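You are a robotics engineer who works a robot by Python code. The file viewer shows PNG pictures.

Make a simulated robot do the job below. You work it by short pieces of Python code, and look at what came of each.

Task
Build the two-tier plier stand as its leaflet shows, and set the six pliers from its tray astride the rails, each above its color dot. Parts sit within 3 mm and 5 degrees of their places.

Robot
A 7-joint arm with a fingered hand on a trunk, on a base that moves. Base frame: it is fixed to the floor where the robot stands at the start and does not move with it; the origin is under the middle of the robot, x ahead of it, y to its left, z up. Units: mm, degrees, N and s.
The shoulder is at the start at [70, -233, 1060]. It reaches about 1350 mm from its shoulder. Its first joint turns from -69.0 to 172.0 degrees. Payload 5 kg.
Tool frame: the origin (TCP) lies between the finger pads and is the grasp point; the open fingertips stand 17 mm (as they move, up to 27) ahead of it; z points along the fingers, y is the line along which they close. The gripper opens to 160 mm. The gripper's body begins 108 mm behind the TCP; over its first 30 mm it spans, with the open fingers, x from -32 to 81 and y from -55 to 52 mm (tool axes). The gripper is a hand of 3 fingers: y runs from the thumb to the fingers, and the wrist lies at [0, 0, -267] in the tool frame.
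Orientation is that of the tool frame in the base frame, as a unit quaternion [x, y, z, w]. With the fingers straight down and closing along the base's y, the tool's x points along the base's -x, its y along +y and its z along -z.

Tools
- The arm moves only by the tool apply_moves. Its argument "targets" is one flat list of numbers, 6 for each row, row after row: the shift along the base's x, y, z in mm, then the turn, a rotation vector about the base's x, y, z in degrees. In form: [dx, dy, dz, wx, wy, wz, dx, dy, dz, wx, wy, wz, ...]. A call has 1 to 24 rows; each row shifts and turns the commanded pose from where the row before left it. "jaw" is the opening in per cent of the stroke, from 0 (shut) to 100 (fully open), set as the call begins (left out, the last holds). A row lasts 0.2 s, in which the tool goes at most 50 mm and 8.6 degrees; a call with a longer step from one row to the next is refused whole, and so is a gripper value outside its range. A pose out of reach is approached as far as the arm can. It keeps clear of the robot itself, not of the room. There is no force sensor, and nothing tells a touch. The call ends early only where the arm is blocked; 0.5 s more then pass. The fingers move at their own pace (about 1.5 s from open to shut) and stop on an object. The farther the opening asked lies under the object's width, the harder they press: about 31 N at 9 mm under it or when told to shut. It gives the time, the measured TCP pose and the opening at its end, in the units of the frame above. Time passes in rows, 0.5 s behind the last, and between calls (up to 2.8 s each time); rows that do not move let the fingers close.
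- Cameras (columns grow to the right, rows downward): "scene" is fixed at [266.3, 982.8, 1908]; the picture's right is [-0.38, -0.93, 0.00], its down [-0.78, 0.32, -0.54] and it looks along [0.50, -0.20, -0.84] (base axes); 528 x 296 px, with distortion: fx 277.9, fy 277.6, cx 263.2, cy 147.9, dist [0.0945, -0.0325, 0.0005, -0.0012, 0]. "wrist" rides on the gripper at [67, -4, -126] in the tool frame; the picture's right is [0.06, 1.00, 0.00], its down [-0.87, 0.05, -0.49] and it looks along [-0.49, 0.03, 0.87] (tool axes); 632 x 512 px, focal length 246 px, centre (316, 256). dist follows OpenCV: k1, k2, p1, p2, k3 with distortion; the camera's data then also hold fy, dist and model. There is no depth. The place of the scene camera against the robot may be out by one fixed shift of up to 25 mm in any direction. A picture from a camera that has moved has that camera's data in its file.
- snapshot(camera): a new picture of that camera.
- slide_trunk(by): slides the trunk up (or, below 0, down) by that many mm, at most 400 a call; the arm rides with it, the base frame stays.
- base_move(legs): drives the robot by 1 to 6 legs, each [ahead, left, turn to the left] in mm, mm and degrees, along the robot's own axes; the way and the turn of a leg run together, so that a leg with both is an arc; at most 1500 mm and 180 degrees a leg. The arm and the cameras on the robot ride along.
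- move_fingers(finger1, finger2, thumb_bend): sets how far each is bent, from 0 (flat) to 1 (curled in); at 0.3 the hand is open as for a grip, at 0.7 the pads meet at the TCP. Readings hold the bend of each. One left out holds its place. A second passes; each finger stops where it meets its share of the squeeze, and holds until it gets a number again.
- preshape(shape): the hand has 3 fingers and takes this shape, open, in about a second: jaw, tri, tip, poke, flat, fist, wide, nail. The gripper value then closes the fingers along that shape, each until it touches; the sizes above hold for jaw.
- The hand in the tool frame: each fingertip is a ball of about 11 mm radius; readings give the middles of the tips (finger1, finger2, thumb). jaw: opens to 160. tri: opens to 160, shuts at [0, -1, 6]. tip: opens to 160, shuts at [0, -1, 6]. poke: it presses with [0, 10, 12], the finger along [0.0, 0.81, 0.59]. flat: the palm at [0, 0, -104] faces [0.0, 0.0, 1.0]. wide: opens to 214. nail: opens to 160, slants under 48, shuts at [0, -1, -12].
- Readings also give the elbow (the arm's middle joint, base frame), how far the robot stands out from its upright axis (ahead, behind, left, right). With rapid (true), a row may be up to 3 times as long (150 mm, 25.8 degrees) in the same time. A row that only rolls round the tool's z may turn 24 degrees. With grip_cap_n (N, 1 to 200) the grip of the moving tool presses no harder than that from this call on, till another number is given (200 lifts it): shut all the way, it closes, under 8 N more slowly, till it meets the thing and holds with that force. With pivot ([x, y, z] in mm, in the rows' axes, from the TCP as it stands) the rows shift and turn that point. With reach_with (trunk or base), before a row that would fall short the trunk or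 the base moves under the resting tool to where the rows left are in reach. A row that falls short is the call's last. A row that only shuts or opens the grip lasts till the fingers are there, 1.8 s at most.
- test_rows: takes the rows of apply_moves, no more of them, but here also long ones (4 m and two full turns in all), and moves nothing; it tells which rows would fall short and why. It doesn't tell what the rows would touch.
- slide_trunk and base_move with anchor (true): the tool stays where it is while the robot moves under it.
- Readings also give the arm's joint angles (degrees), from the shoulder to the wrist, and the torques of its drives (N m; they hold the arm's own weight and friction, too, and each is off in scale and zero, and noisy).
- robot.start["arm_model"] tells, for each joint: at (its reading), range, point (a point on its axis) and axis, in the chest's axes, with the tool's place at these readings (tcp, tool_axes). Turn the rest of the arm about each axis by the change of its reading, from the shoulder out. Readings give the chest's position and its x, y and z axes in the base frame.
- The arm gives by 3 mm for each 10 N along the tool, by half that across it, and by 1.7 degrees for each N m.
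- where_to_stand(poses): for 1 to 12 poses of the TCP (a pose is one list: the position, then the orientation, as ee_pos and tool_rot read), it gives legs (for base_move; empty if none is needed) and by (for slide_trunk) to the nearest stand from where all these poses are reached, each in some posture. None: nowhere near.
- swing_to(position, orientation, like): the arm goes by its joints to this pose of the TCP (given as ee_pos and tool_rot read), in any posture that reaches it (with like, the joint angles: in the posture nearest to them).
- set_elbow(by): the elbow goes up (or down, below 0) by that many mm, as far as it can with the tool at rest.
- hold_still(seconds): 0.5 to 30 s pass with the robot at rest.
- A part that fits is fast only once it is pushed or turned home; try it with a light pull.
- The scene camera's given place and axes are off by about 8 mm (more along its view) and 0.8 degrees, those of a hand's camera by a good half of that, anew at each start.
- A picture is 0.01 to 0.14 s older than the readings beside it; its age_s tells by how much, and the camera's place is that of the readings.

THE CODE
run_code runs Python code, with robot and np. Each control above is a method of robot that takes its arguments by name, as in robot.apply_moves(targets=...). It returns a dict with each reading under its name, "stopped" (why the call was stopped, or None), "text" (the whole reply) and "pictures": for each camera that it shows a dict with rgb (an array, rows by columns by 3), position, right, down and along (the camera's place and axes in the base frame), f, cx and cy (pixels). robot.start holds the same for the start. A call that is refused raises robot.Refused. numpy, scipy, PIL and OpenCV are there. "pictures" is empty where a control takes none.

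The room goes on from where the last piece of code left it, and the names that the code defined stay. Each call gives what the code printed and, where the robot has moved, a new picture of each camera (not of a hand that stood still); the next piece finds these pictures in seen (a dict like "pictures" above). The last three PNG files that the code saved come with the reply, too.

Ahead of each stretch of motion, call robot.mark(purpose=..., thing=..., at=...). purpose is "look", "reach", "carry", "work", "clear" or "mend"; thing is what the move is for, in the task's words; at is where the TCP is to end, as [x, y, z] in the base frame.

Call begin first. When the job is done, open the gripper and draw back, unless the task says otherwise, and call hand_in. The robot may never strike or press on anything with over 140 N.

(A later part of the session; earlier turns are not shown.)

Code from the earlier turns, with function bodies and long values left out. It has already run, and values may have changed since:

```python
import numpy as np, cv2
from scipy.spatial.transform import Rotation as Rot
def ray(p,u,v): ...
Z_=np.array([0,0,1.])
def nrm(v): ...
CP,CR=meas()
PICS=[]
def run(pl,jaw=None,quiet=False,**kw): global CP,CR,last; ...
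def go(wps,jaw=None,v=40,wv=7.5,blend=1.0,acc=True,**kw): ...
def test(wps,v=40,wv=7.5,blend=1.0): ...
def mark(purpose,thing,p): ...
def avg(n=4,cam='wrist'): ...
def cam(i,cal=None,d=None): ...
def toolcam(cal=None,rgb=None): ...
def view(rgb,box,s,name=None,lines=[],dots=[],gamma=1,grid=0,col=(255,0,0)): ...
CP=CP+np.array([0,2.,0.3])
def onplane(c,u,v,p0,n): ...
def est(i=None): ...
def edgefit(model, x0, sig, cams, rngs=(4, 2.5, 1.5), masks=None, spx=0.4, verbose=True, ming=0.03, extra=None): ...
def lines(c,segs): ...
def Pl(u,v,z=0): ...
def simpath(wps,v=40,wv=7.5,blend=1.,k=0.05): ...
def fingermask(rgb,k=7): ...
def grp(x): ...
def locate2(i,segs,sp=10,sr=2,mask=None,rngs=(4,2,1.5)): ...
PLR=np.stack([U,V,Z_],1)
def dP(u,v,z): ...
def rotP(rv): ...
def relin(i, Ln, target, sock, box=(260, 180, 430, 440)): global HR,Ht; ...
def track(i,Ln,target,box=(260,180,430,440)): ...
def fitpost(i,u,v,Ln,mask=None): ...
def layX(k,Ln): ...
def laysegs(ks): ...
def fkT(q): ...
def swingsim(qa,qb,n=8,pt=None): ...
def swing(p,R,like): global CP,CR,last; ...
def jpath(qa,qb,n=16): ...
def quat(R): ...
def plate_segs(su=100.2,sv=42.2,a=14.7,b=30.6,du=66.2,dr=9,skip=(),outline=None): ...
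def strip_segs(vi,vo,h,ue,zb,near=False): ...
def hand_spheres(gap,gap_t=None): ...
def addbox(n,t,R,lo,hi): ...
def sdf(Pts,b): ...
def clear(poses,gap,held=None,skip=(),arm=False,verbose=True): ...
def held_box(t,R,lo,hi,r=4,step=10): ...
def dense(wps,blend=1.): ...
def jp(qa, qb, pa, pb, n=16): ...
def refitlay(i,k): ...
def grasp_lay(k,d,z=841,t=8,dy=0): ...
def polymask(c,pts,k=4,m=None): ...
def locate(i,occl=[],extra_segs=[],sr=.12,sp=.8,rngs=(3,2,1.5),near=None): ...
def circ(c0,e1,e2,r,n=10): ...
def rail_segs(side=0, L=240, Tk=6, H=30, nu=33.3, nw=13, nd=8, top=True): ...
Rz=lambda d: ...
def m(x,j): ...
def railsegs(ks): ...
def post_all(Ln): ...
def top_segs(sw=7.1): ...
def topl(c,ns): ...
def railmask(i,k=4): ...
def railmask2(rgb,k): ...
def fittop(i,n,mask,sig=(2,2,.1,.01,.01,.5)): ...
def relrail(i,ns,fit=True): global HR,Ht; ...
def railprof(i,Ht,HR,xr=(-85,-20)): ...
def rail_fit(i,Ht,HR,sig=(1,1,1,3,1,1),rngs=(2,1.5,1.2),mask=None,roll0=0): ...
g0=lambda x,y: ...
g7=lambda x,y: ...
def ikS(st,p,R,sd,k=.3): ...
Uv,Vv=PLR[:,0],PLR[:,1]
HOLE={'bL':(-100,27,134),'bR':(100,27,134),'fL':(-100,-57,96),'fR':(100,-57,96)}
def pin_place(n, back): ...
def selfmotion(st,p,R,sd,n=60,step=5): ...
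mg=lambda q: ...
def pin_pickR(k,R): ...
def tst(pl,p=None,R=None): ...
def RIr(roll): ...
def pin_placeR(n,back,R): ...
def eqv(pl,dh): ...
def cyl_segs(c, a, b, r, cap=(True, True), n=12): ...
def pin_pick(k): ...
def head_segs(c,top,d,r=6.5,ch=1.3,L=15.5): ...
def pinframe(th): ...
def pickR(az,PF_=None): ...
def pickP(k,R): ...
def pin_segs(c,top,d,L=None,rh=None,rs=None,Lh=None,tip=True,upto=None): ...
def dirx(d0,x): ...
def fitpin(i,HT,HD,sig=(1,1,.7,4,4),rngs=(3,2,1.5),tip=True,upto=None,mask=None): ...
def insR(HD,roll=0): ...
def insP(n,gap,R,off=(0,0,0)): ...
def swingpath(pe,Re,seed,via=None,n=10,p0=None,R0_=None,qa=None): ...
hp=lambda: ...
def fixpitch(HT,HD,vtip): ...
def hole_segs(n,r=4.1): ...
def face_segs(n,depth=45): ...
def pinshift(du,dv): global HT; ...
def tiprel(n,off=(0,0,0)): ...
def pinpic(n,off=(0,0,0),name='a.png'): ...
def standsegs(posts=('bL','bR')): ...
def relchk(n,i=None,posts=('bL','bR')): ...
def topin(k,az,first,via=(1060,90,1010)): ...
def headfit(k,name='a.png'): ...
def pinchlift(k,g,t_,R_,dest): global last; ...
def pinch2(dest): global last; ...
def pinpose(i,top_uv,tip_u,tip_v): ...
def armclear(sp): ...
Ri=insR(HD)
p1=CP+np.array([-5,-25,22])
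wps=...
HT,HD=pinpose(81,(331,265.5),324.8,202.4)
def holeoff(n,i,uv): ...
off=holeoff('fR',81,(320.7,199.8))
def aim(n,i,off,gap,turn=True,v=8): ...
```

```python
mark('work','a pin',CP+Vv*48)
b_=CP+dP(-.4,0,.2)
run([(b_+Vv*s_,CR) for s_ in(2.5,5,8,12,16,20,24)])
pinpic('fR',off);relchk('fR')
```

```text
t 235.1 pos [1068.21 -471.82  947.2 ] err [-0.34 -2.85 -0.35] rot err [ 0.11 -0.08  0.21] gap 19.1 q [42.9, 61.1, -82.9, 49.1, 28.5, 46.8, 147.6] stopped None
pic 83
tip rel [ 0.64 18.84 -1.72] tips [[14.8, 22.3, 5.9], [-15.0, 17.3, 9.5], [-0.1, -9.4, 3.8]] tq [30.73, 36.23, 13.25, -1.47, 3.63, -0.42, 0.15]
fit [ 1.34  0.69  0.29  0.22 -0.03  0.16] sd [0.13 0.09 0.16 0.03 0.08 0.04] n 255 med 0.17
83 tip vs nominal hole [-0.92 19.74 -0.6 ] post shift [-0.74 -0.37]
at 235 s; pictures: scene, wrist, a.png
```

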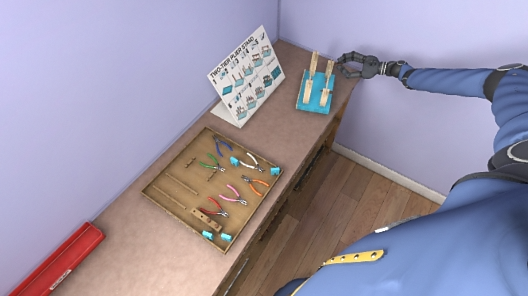

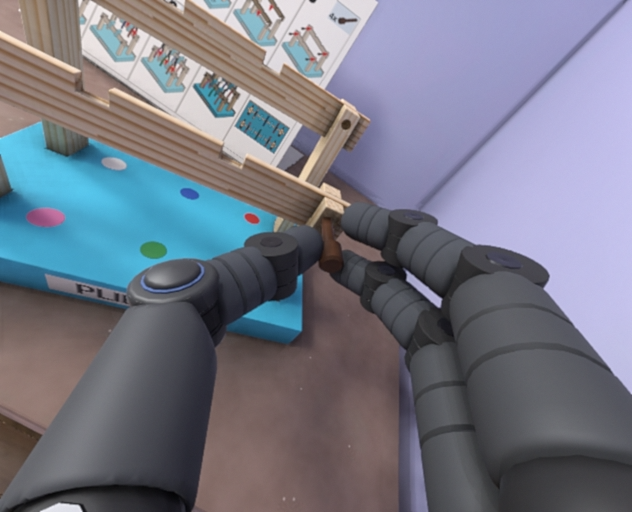

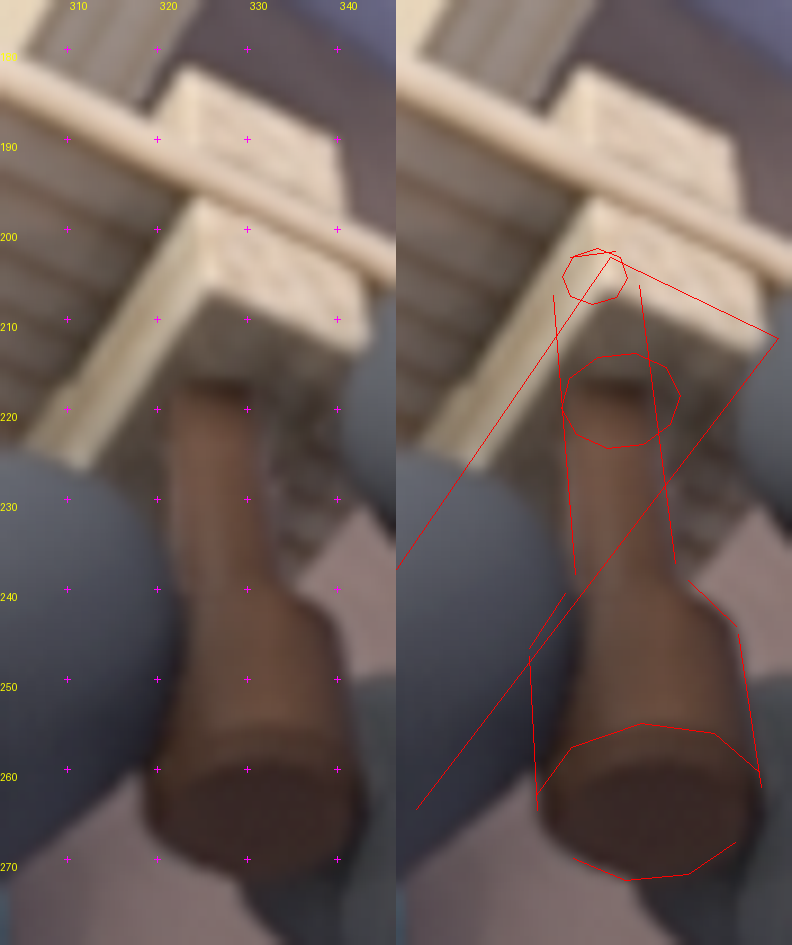

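```python
b_=CP.copy()
run([(b_+dP(.5*s_/25,s_,.5*s_/25),CR) for s_ in(4,10,16,20,23,25)])
pinpic('fR',off);relchk('fR')
```

```text
t 236.8 pos [1091.03 -461.45  950.  ] err [-1.23 -0.4   1.95] rot err [0.23 0.08 0.24] gap 19.1 q [44.2, 60.1, -83.3, 49.6, 26.8, 45.6, 146.5] stopped None
pic 84
tip rel [-1.5  43.82  0.95] tips [[14.8, 22.3, 5.9], [-15.0, 17.3, 9.5], [-0.1, -9.4, 3.8]] tq [32.88, 35.24, 12.23, -1.09, 3.45, -0.2, 0.23]
fit [ 0.07 -0.68 -1.04  0.24 -0.48  0.13] sd [0.11 0.07 0.12 0.03 0.07 0.03] n 239 med 0.16
84 tip vs nominal hole [-1.41 43.7   0.47] post shift [-2.37  0.75]
at 237 s; pictures: scene, wrist, a.png
```

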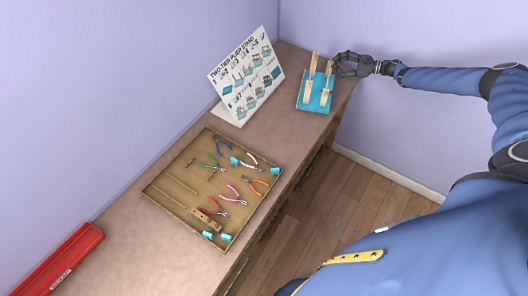

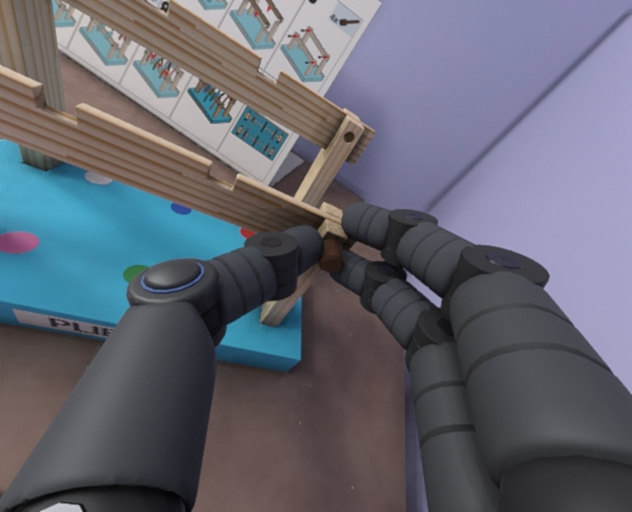

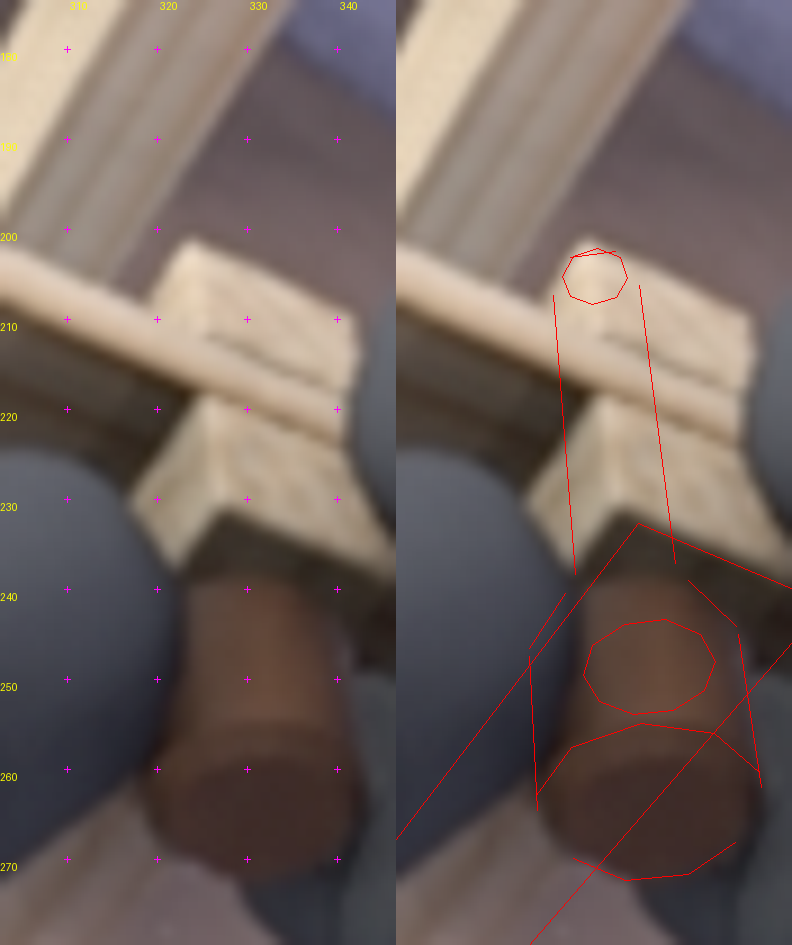

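```python
b_=CP.copy()
run([(b_+dP(1.2,1.2,-.3),CR),(b_+dP(1.8,2.2,-.5),CR)]);pinpic('fR',off);relchk('fR')
mark('clear','the pin',CP-Vv*35)
run([(CP-Vv*.5,CR)],jaw=14)
go([(CP-Vv*32+Z_*10-Uv*3,CR)],v=20)
def homepic(n):
    p_=avg();relchk(n);c_=cam(len(PICS)-1);u,v,z=HOLE[n]
    view(c_['rgb'],(270,160,390,280),7,'b.png',gamma=.7,lines=lines(c_,face_segs(n)+pin_segs(c_,Pl(u,v-14.5,z),Vv)[:11]))
homepic('fR')
```

```text
t 237.5 pos [1093.67 -463.27  949.5 ] err [-1.27 -1.26  1.95] rot err [0.2  0.01 0.29] gap 19.1 q [44.3, 59.9, -83.3, 49.2, 26.6, 45.7, 146.5] stopped None
pic 85
tip rel [ 1.04 45.7   0.51] tips [[14.8, 22.3, 5.9], [-15.0, 17.3, 9.5], [-0.1, -9.4, 3.8]] tq [32.19, 34.16, 12.28, -1.39, 3.62, -0.23, 0.12]
fit [-0.24 -0.41 -0.53  0.13 -0.49  0.08] sd [0.11 0.07 0.12 0.04 0.07 0.03] n 233 med 0.15
85 tip vs nominal hole [ 0.41 45.38  0.8 ] post shift [0.39 1.99]
t 238.1 pos [1093.64 -463.13  949.6 ] err [-0.82 -0.95  2.05] rot err [0.2  0.01 0.29] gap 8.2 q [44.3, 59.9, -83.3, 49.2, 26.6, 45.7, 146.5] stopped None
t 239.6 pos [1061.74 -470.28  958.  ] err [-1.58 -0.19  0.45] rot err [0.14 0.08 0.17] gap 21.1 q [42.5, 62.8, -82.0, 51.5, 27.2, 46.3, 146.6] stopped None
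pic 86
fit [ 0.04 -0.62  0.47  0.24  0.19  0.22] sd [0.13 0.1  0.16 0.03 0.06 0.04] n 254 med 0.14
86 tip vs nominal hole [-2.64 12.66  9.96] post shift [ 0.22 -0.37]
at 240 s; pictures: scene, wrist, a.png, b.png
```

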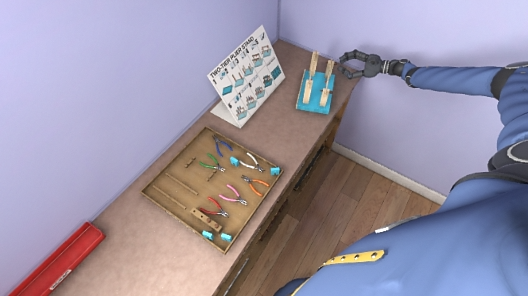

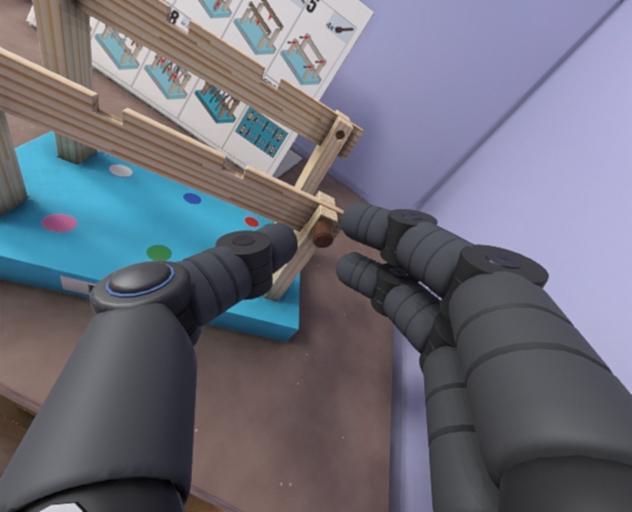

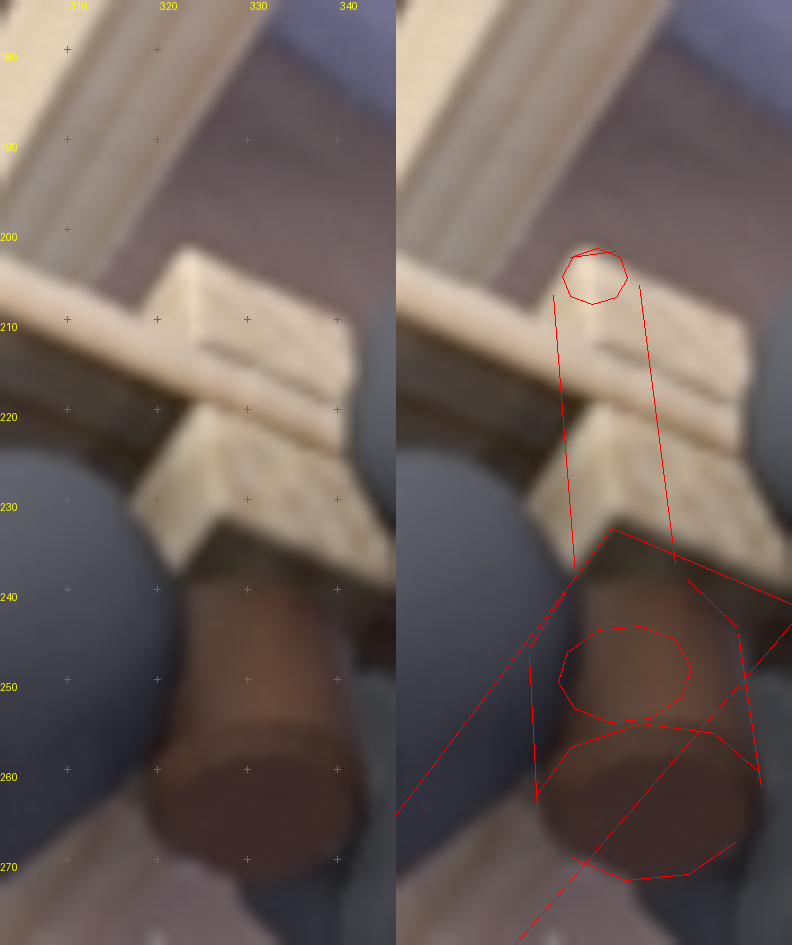

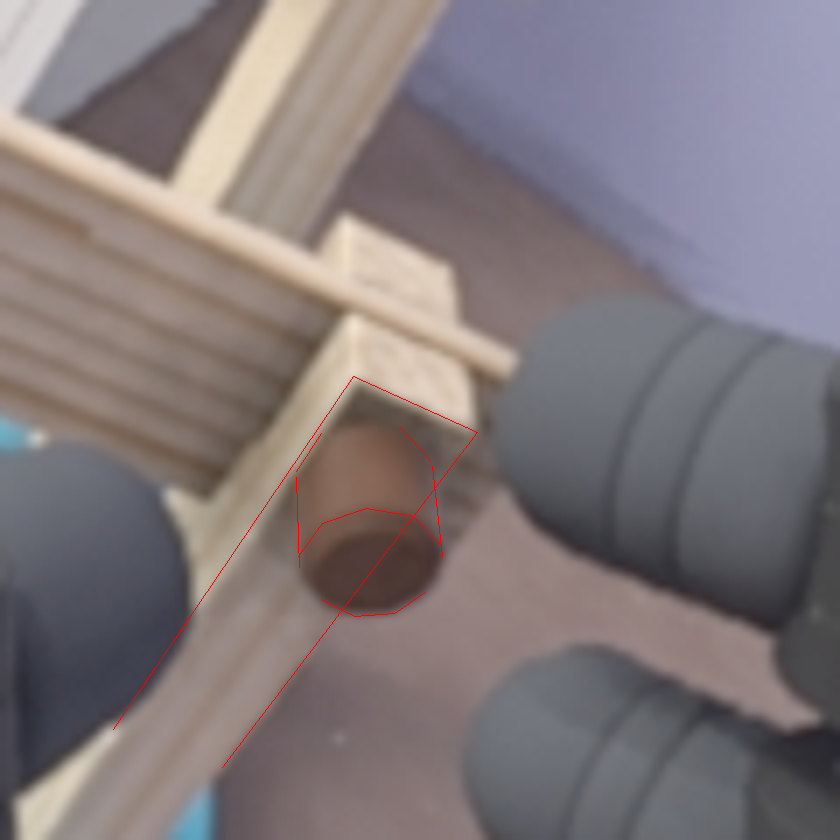

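```python
addbox('pfR',Pl(*HOLE['fR']),PLR,(-7,-15,-7),(7,43,7))
for n in('bL','bR'):
  for roll in(0,8,16):
    R_=insR(HD,roll);print(n,roll,end=' ');clear([(insP(n,g2,R_),R_) for g2 in range(40,-46,-4)],8,hp(),skip=(n,'rB'))
wps,pk,Rk=topin(2,0,[(CP-Vv*18+Z_*14-Uv*25,CR)],via=(1020,-20,1020))
clear(dense(wps),24);test(wps,48,8);armclear(simpath(wps,48,8))
```

```text
bL 0 clear 22 {'fL': (12.5, 2, [-15.0, 15.0, 6.0]), 'rF': (12.1, 4, [0.0, -16.0, 4.0]), 'pfL': (15.5, 0, [-15.0, 15.0, 6.0])}
bL 8 clear 22 {'fL': (10.9, 2, [-15.0, 15.0, 6.0]), 'rF': (10.7, 6, [-15.0, 15.0, 6.0]), 'pfL': (13.9, 0, [-15.0, 15.0, 6.0])}
bL 16 clear 22 {'fL': (9.4, 2, [-15.0, 15.0, 6.0]), 'rF': (9.3, 6, [-15.0, 15.0, 6.0]), 'pfL': (12.4, 0, [-15.0, 15.0, 6.0])}
bR 0 clear 22 {'fR': (12.5, 2, [-15.0, 15.0, 6.0]), 'rF': (-1.8, 20, [0.0, -64.0, -58.0]), 'pfR': (15.5, 0, [-15.0, 15.0, 6.0])}
bR 8 clear 22 {'fR': (10.9, 2, [-15.0, 15.0, 6.0]), 'rF': (8.9, 20, [0.0, -64.0, -58.0]), 'pfR': (13.9, 0, [-15.0, 15.0, 6.0])}
bR 16 clear 22 {'fR': (9.4, 2, [-15.0, 15.0, 6.0]), 'rF': (9.3, 6, [-15.0, 15.0, 6.0]), 'pfR': (12.4, 0, [-15.0, 15.0, 6.0])}
qb [  89.   -7. -119.  106.  -67.  -20.   87.] 0.0
clear 106 {'fR': (31.9, 0, [-15.0, 23.0, 6.0]), 'fL': (35.6, 16, [0.0, -24.0, 4.0]), 'rF': (39.1, 0, [0.0, -24.0, 4.0]), 'pfL': (30.4, 16, [0.0, -24.0, 4.0]), 'holder': (23.0, 105, [15.0, 23.0, 6.0]), 'pfR': (17.3, 0, [-15.0, 23.0, 6.0])}
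26 every row is in reach
fingertips at the last pose, as now bent (base frame): [[632.0, 1064.0, 894.0], [656.0, 1081.0, 898.0], [669.0, 1035.0, 902.0]]
arm min l [-260. -454. -507. -497.] min z [1320. 1045. 1022. 1011.] margin 13.0 end [  82.   -5. -117.  102.  -70.  -24.   83.    0.]
at 240 s; pictures: scene, wrist
```

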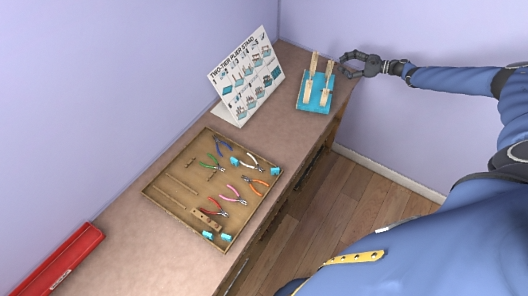

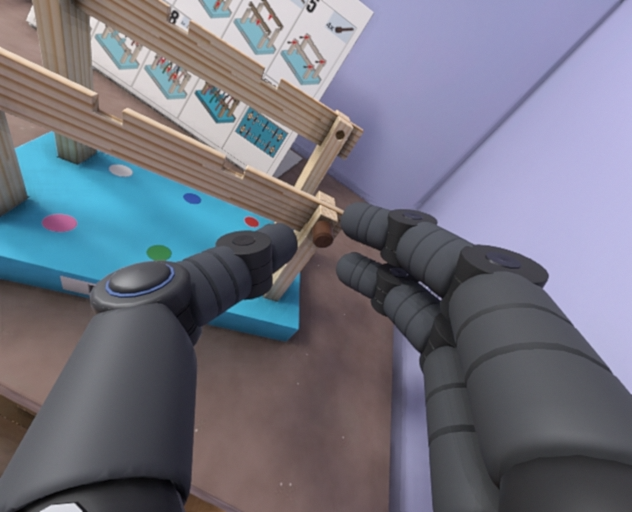

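```python
PG=np.array([-8.3,2.2,5.6])
mark('reach','a pin',pk)
go(wps,v=48,wv=8,jaw=14)
g_p,t_,R_=headfit(2)
def lower(k,g,t_,R_):
    d_=g-R_@PG-t_+(t_-CP)*.7*np.array([1,1,0])
    go([(CP+d_*[1,1,.4],CR),(CP+d_,CR)],v=13,blend=.5)
    g2,t2,R2=headfit(k,'b.png');return (g2-t2)@R2-PG
e_p=lower(2,g_p,t_,R_);print(e_p)
```

```text
t 245.6 pos [1132.29  472.02  943.6 ] err [ 2.29  1.09 -0.42] rot err [ 0.44  0.12 -0.24] gap 21.0 q [86.1, 0.2, -114.8, 108.7, -68.9, -20.9, 87.4] stopped None
t 246.5 pos [1140.89  496.46  905.5 ] err [2.91 0.09 2.3 ] rot err [ 0.04 -0.   -0.09] gap 21.1 q [83.9, -5.4, -118.2, 103.7, -69.0, -23.6, 84.4] stopped None
pic 87
fit [ 0.7  -1.59] sd [0.13 0.09] n 21 med 0.21
pin in tool [-1.48  3.64 30.82]
t 247.7 pos [1139.    495.82  877.3 ] err [1.13 0.43 0.17] rot err [ 0.15 -0.03 -0.08] gap 21.1 q [81.8, -5.4, -119.5, 102.1, -67.5, -25.3, 82.9] stopped None
pic 88
fit [ 0.31 -0.09] sd [0.13 0.09] n 26 med 0.46
pin in tool [-9.41  3.17  4.18]
[-1.11  0.97 -1.42]
at 248 s; pictures: scene, wrist, a.png, b.png
```

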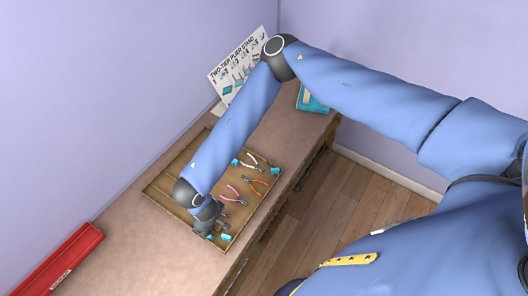

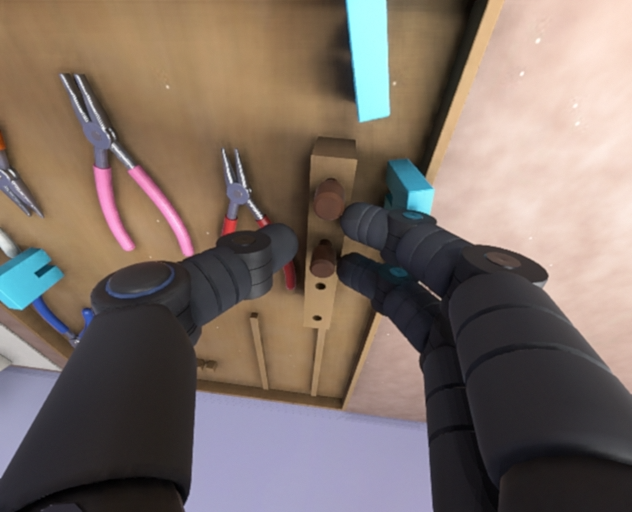

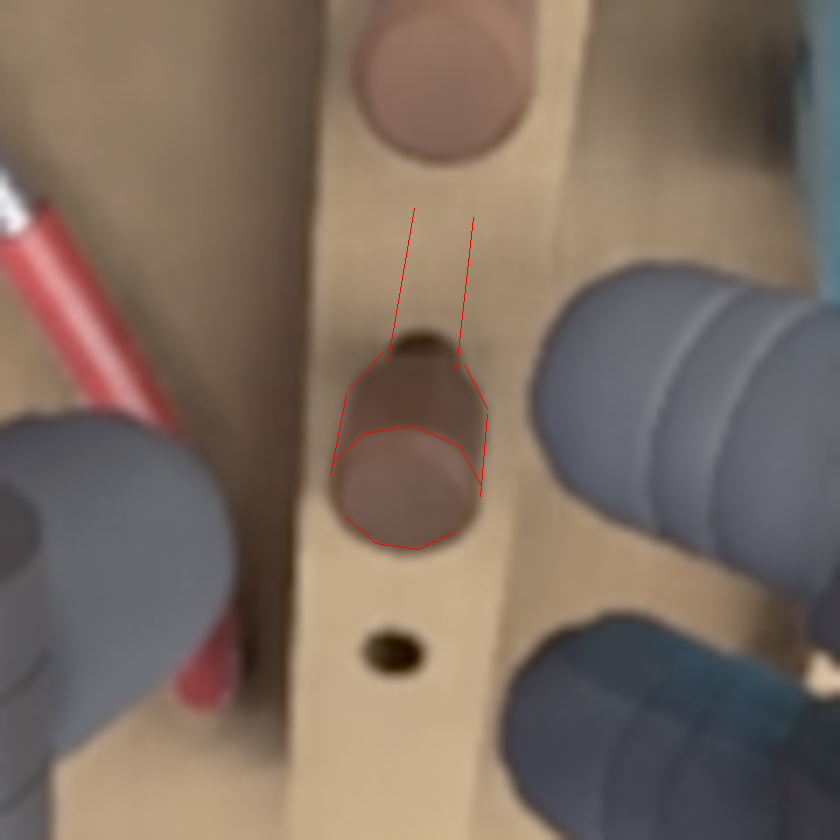

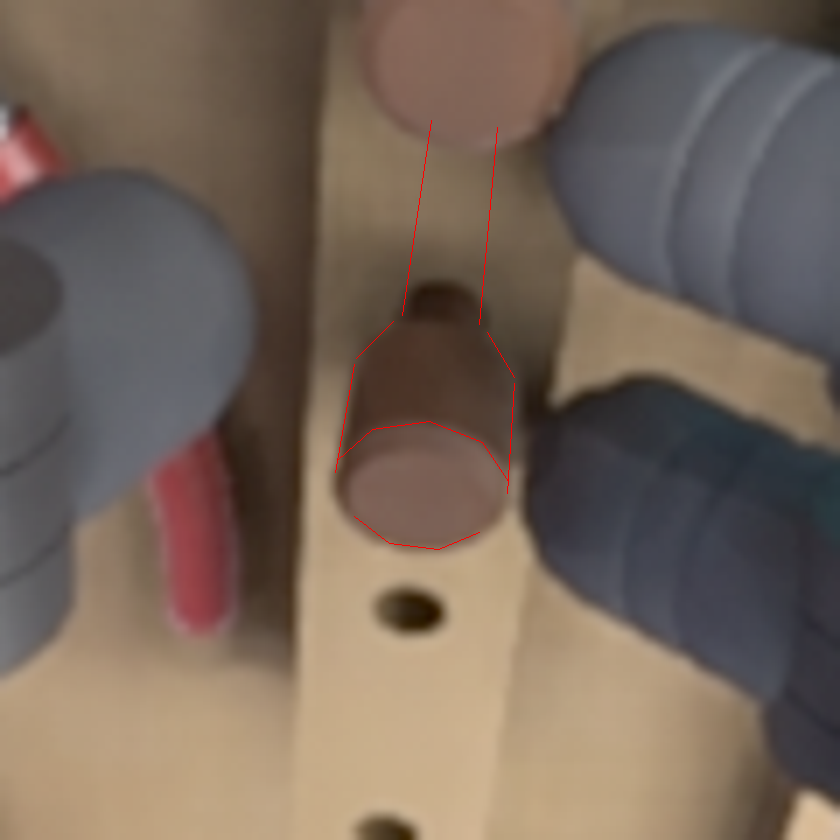

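```python
pinch2(insP('bR',-43,Ri))
```

```text
[[14.6, 21.6, 5.8], [-15.5, 17.1, 9.0], [0.5, -11.2, 4.4]]
t 250.8 pos [1137.6   493.26  929.8 ] err [-0.27 -2.12 -1.33] rot err [ 0.05 -0.01 -0.2 ] gap 21.6 q [85.1, -4.6, -116.7, 105.8, -70.5, -23.0, 85.6] stopped None
pic 89
[[14.6, 21.6, 5.8], [-15.6, 16.0, 8.6], [0.9, -11.5, 4.8]]
at 251 s; pictures: scene, wrist, a.png
```

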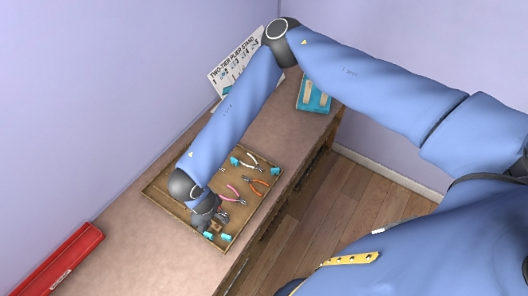

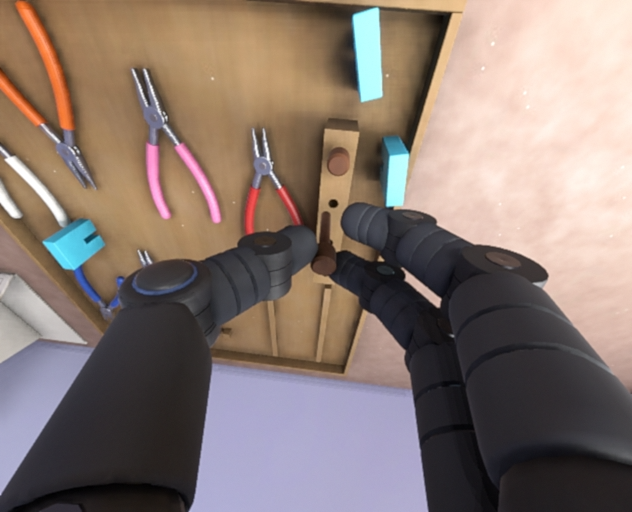

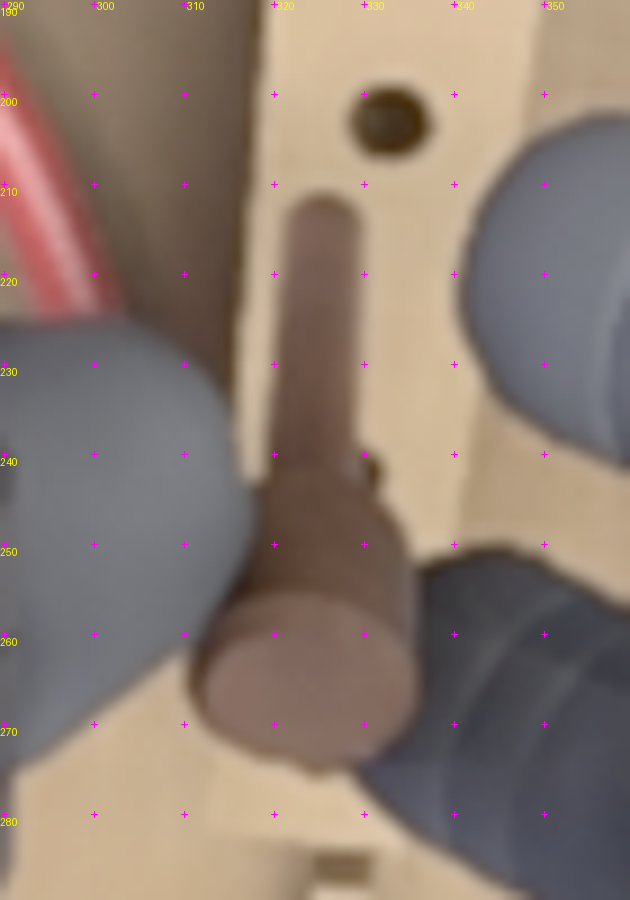

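```python
def pinpose(i,top_uv,tip_u,tip_v,z0=-2.6):
    tc=toolcam(rgb=PICS[i]['rgb']);a=onplane(tc,*top_uv,np.array([0,0,z0]),Z_)
    o,d=ray(tc,tip_u,tip_v+2.7);b_=(a-o)@d;s_=b_+np.sqrt(b_*b_-(a-o)@(a-o)+58**2);D=nrm(o+d*s_-a)
    x=edgefit(lambda x,j:pin_segs(tc,a+[x[0],x[1],0],dirx(D,[0,x[2]]),tip=False),np.zeros(3),[1,1,3],[tc],(2,1.5),ming=.015,masks=[fingermask(tc['rgb'],3)])
    a=a+[x[0],x[1],0];D=fixpitch(a,dirx(D,[0,x[2]]),tip_v);print('top',a,'dir',D.round(3),'tip',a+D*58)
    view(tc['rgb'],(290,190,360,290),9,'a.png',gamma=.6,lines=lines(tc,pin_segs(tc,a,D)));return a,D
HT,HD=pinpose(89,(323.3,267),325.5,211,-4)
Ri=insR(HD,3)
p1=CP+np.array([0,-25,25])
wps=[(p1,CR)]+swingpath(insP('bL',45,Ri)+Z_*25-Uv*15,Ri,[35,72,-85,80,25,35,138],via=(1060,90,1030),p0=p1)+[(insP('bL',10,Ri),Ri)]
clear(dense(wps),8,hp());clear([(insP('bL',g2,Ri),Ri) for g2 in range(10,-46,-4)],8,hp(),skip=('bL','rB'));test(wps,48,8);armclear(simpath(wps,48,8))
```

```text
fit [ 0.02 -0.27  0.19] sd [0.11 0.1  0.18] n 32 med 0.12
top [-8.06  3.02 -4.  ] dir [0.15 0.05 0.99] tip [ 0.95  5.76 53.23]
qb [ 29.  75. -72.  86.  24.  36. 137.] 0.0
clear 97 {'bL': (13.0, 96, 'held'), 'fL': (14.8, 96, [-15.0, 15.0, 6.0]), 'rB': (25.0, 96, 'held'), 'rF': (14.5, 96, [0.0, -25.0, -9.0]), 'pfL': (17.7, 96, [-15.0, 15.0, 6.0]), 'holder': (29.4, 0, 'held')}
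clear 14 {'fL': (14.8, 0, [-15.0, 15.0, 6.0]), 'rF': (14.5, 2, [0.0, -25.0, -9.0]), 'pfL': (17.7, 0, [-15.0, 15.0, 6.0])}
25 every row is in reach
fingertips at the last pose, as now bent (base frame): [[1037.0, 376.0, 1011.0], [1041.0, 370.0, 981.0], [1013.0, 386.0, 985.0]]
arm min l [-250. -325. -352. -334.] min z [1364. 1060. 1032. 1023.] margin 14.0 end [ 40.  71. -85.  80.  28.  36. 140.   0.]
at 251 s; pictures: scene, wrist, a.png
```

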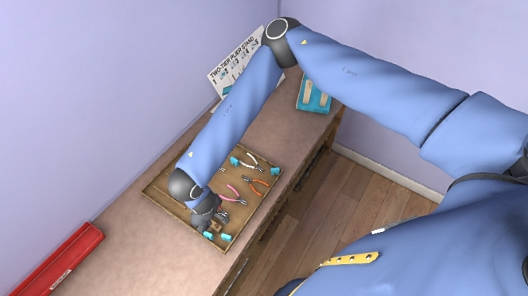

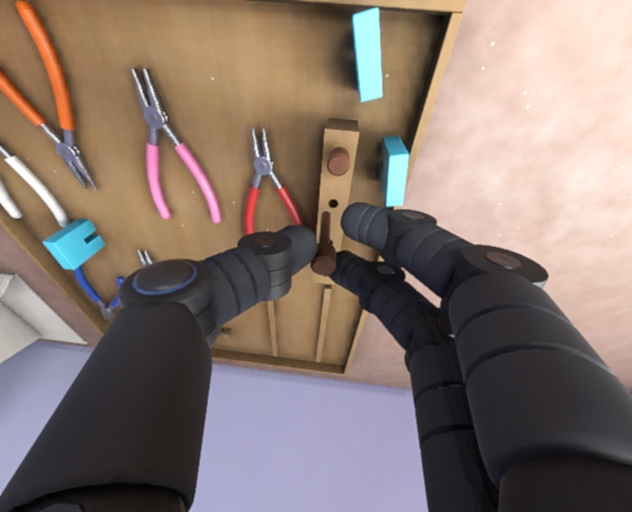

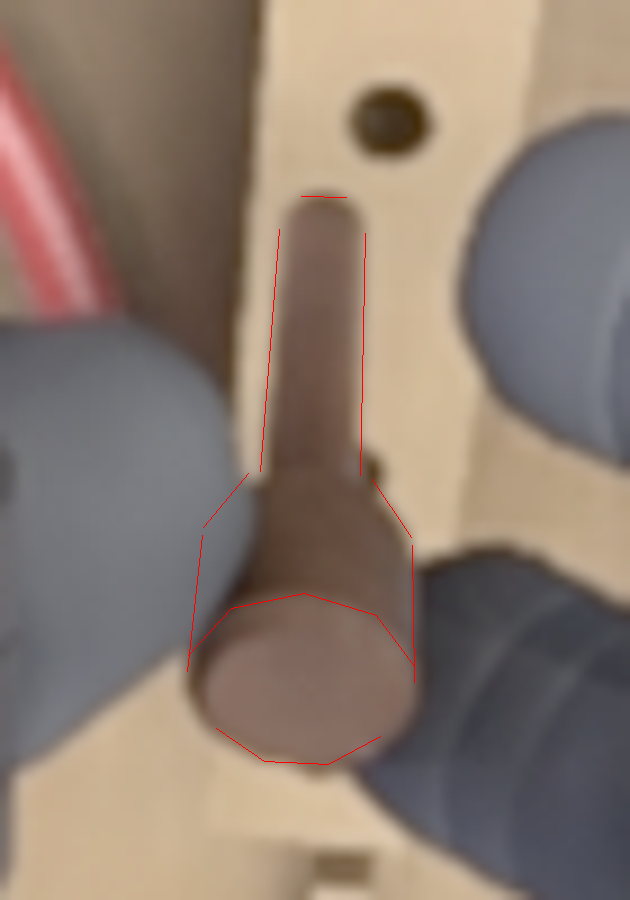

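```python
mark('carry','a pin',insP('bL',-43,Ri))
go(wps,v=48,wv=8)
off=np.array([0,0,.4]);pinpic('bL',off);relchk('bL',posts=('bR',))
```

```text
t 256.6 pos [1040.72 -267.23 1001.3 ] err [ 1.87 -0.1   2.14] rot err [ 0.39 -0.03 -0.11] gap 21.6 q [41.6, 73.4, -87.7, 83.5, 28.8, 34.5, 140.1] stopped None
t 257.7 pos [1054.65 -268.7   989.1 ] err [ 0.24 -0.59  0.18] rot err [ 0.39 -0.03 -0.11] gap 21.6 q [41.6, 71.6, -87.3, 81.7, 28.4, 34.6, 140.0] stopped None
pic 90
tip rel [ 0.7  -9.97 -0.12] tips [[14.6, 21.6, 5.8], [-14.9, 15.4, 8.3], [0.9, -11.5, 4.8]] tq [25.35, 35.23, 15.56, 1.83, 3.68, 0.05, 0.01]
fit [ 0.51  0.17  0.27  0.13 -0.17  0.24] sd [0.25 0.29 0.2  0.09 0.11 0.04] n 125 med 0.09
90 tip vs nominal hole [ 0.24 -9.55  0.59] post shift [ 0.02 -1.08]
at 258 s; pictures: scene, wrist, a.png
```

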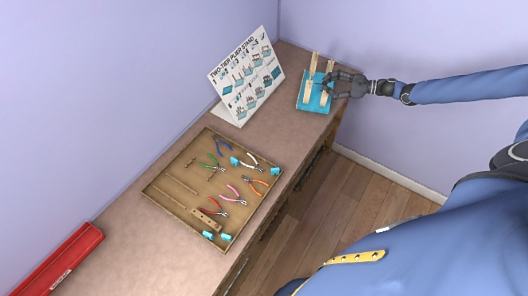

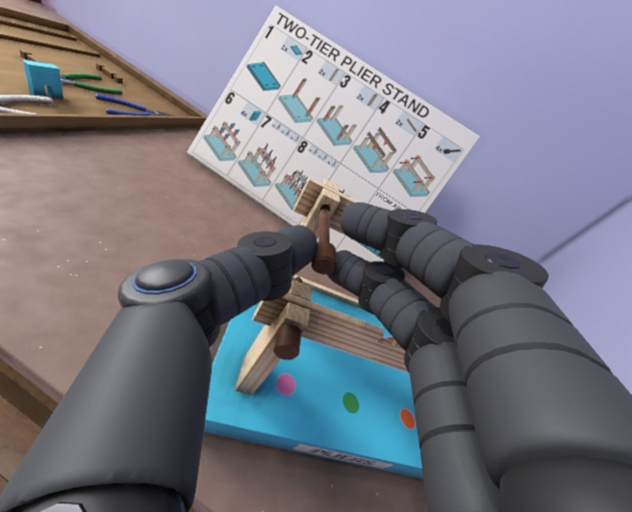

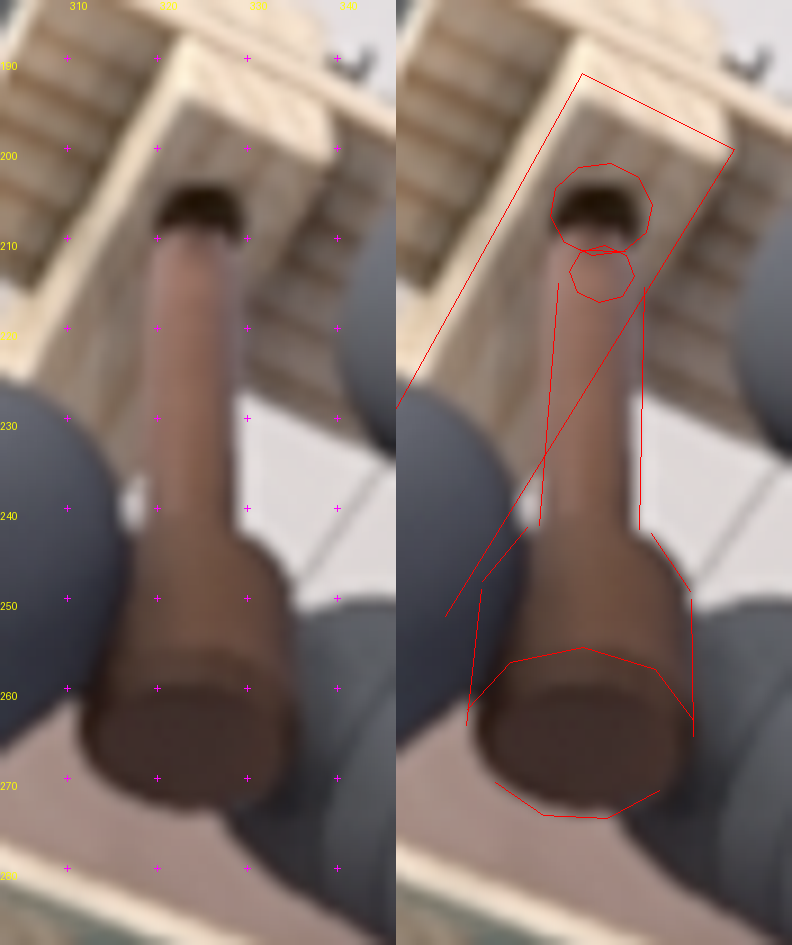

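```python
HT,HD=pinpose(90,(323.5,266),324,208.7,-4)
off=holeoff('bL',90,(324.8,208.4))
aim('bL',90,off,3.5)
pinpic('bL',off,'b.png');relchk('bL',posts=('bR',))
```

```text
fit [-0.39  0.11 -0.01] sd [0.12 0.14 0.27] n 29 med 0.33
top [-7.83  3.46 -4.  ] dir [0.18 0.02 0.98] tip [ 2.7   4.72 53.02]
hole off [-0.13  0.   -0.13]
move [-0.69  6.32 -0.9 ] turn [-1.12 -0.   -2.14]
t 258.8 pos [1058.48 -264.9   989.8 ] err [-1.65  0.43  1.78] rot err [ 0.34 -0.09 -0.08] gap 21.6 q [41.7, 72.1, -87.3, 83.7, 27.3, 30.7, 139.1] stopped None
pic 91
tip rel [-1.16 -5.35  1.33] tips [[14.6, 21.6, 5.8], [-14.9, 15.4, 8.3], [0.9, -11.5, 4.8]] tq [26.09, 33.79, 14.9, 2.51, 3.74, -0.01, 0.2]
fit [-0.37 -0.16  0.04  0.04  0.16  0.14] sd [0.26 0.3  0.19 0.1  0.11 0.04] n 121 med 0.1
91 tip vs nominal hole [-0.82 -5.38  0.62] post shift [-0.22 -0.87]
at 259 s; pictures: scene, wrist, a.png, b.png
```

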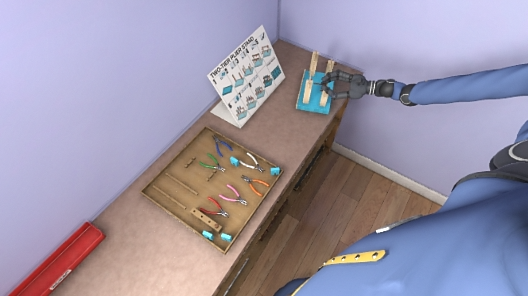

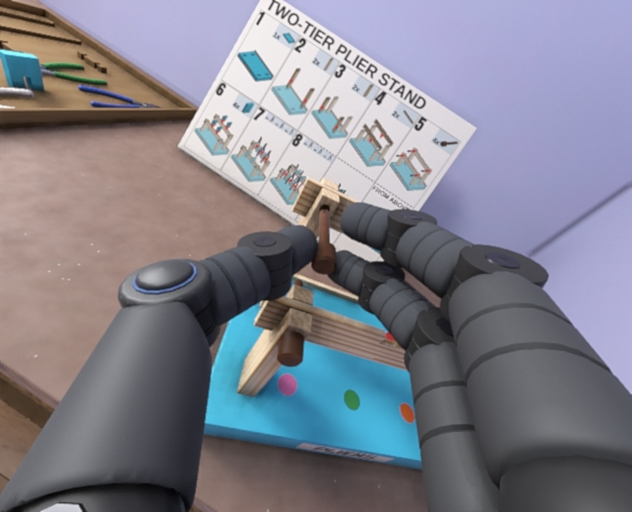

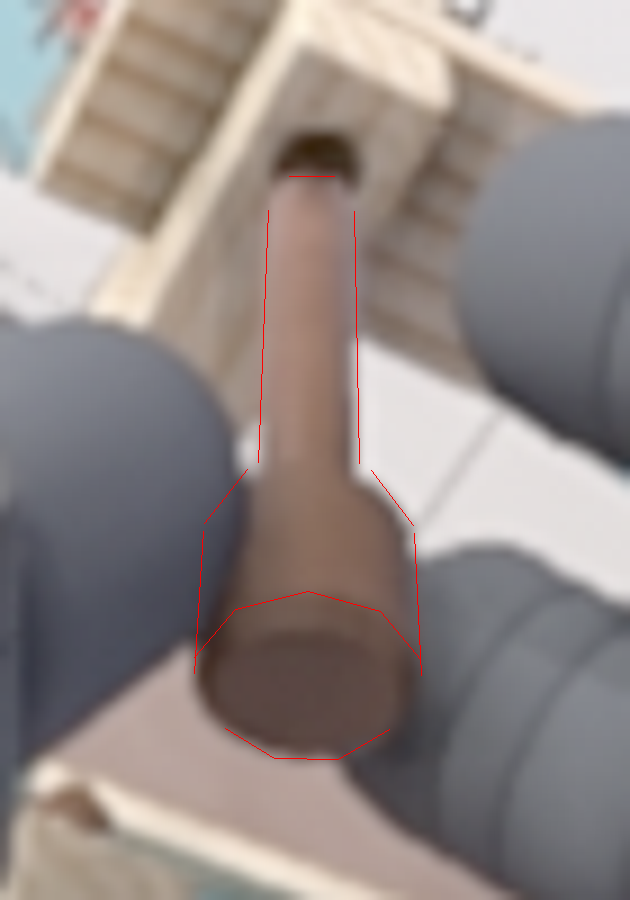

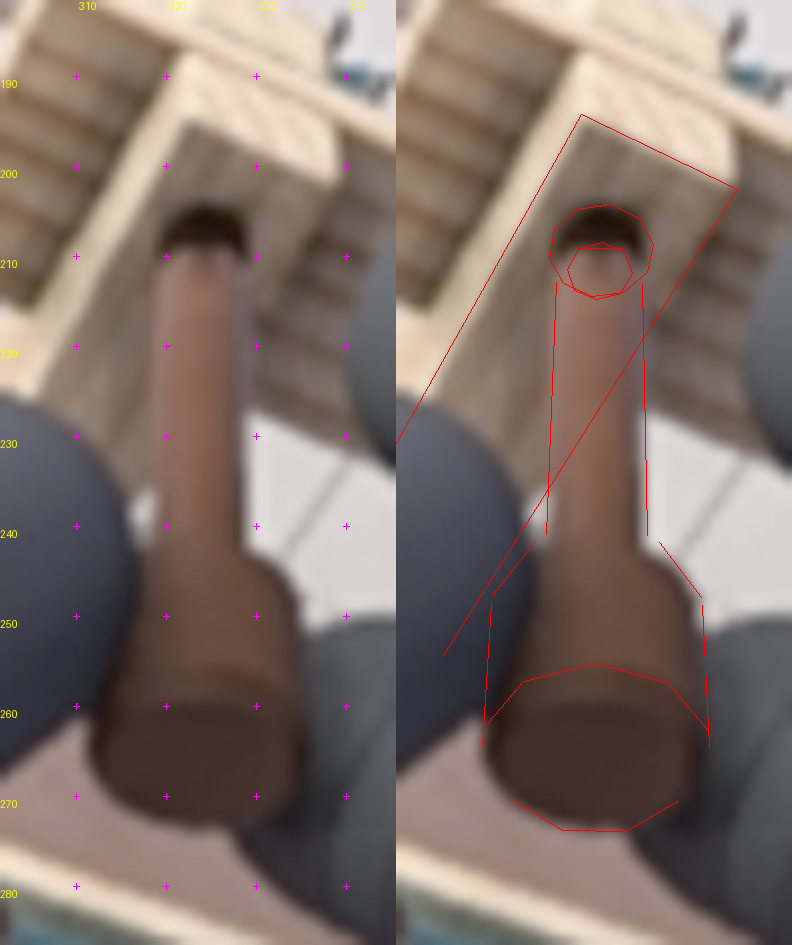

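```python
mark('work','a pin',CP+Vv*48)
b_=CP+dP(.6,0,-.5)
run([(b_+Vv*s_,CR) for s_ in(2,4.5,8,12,16,20,24)])
pinpic('bL',off);relchk('bL',posts=('bR',))
```

```text
t 260.5 pos [1081.71 -259.06  988.9 ] err [-1.23 -1.21  1.38] rot err [ 0.34 -0.09 -0.08] gap 21.6 q [42.5, 70.6, -86.8, 83.3, 25.7, 29.8, 138.6] stopped None
pic 92
tip rel [ 1.13 18.49  0.43] tips [[14.6, 21.6, 5.8], [-14.9, 15.4, 8.3], [0.9, -11.5, 4.8]] tq [26.24, 33.99, 16.41, 3.57, 3.61, 0.01, 0.21]
fit [-0.42  0.06 -0.07  0.01  0.01  0.18] sd [0.25 0.31 0.41 0.12 0.12 0.03] n 131 med 0.13
92 tip vs nominal hole [ 1.01 17.98 -0.46] post shift [ 0.29 -1.29]
at 261 s; pictures: scene, wrist, a.png
```

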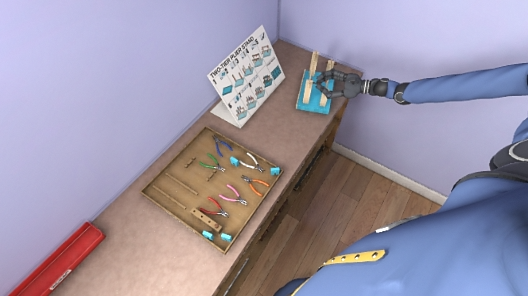

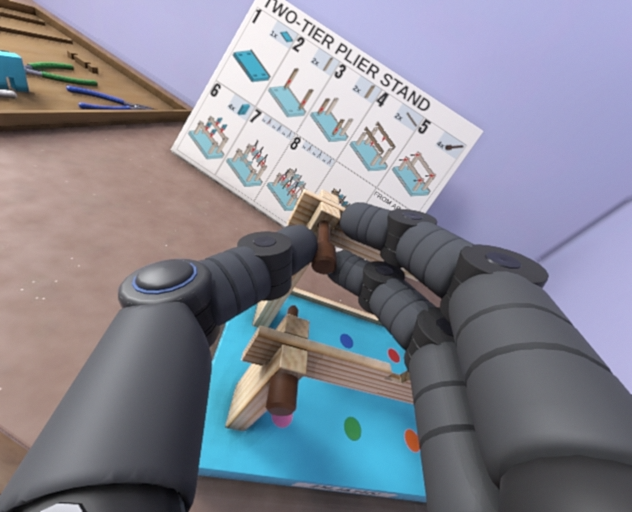

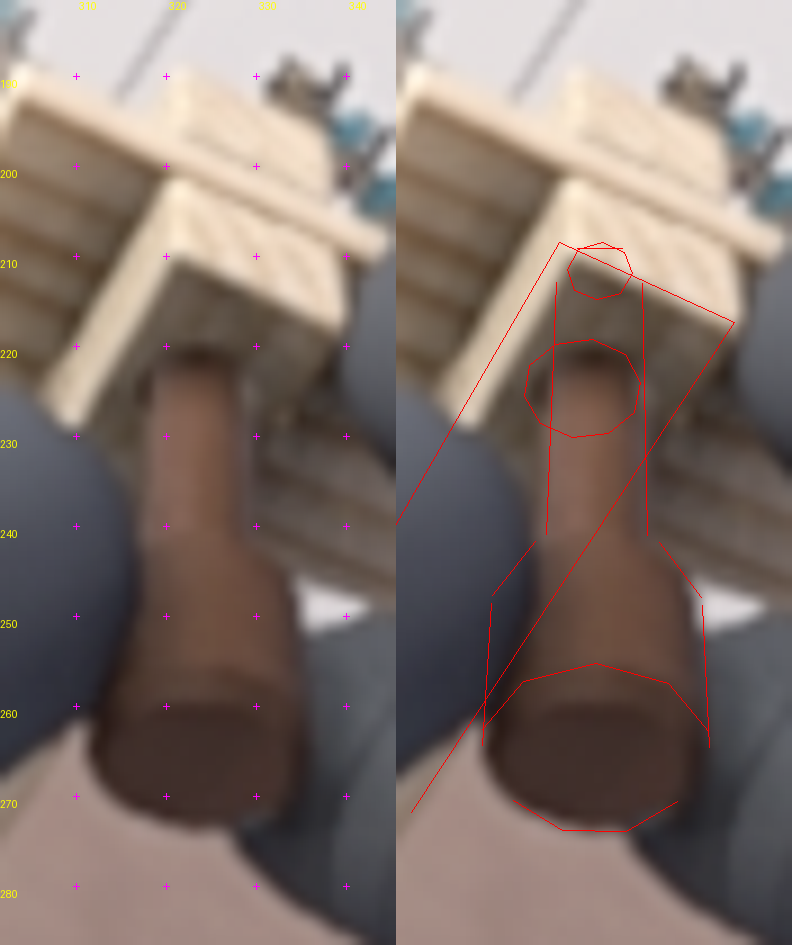

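```python
b_=CP.copy()
run([(b_+dP(-.4*s_/25,s_,.2*s_/25),CR) for s_ in(4,10,16,20,23,25,26)])
pinpic('bL',off);relchk('bL',posts=('bR',))
```

```text
t 262.2 pos [1105.68 -249.84  989.2 ] err [-1.61 -1.11  1.47] rot err [ 0.34 -0.09 -0.08] gap 21.6 q [44.8, 69.1, -88.3, 83.0, 25.0, 28.3, 138.6] stopped None
pic 93
tip rel [ 0.49 44.16  0.73] tips [[14.6, 21.6, 5.8], [-14.9, 15.4, 8.3], [0.9, -11.5, 4.8]] tq [27.51, 31.68, 16.25, 3.63, 3.59, 0.05, 0.1]
fit [-0.1  -0.75 -1.85 -0.04  0.02  0.26] sd [0.35 0.33 0.41 0.12 0.12 0.07] n 62 med 0.15
93 tip vs nominal hole [ 1.08 43.91 -0.75] post shift [-0.39  0.25]
at 262 s; pictures: scene, wrist, a.png
```

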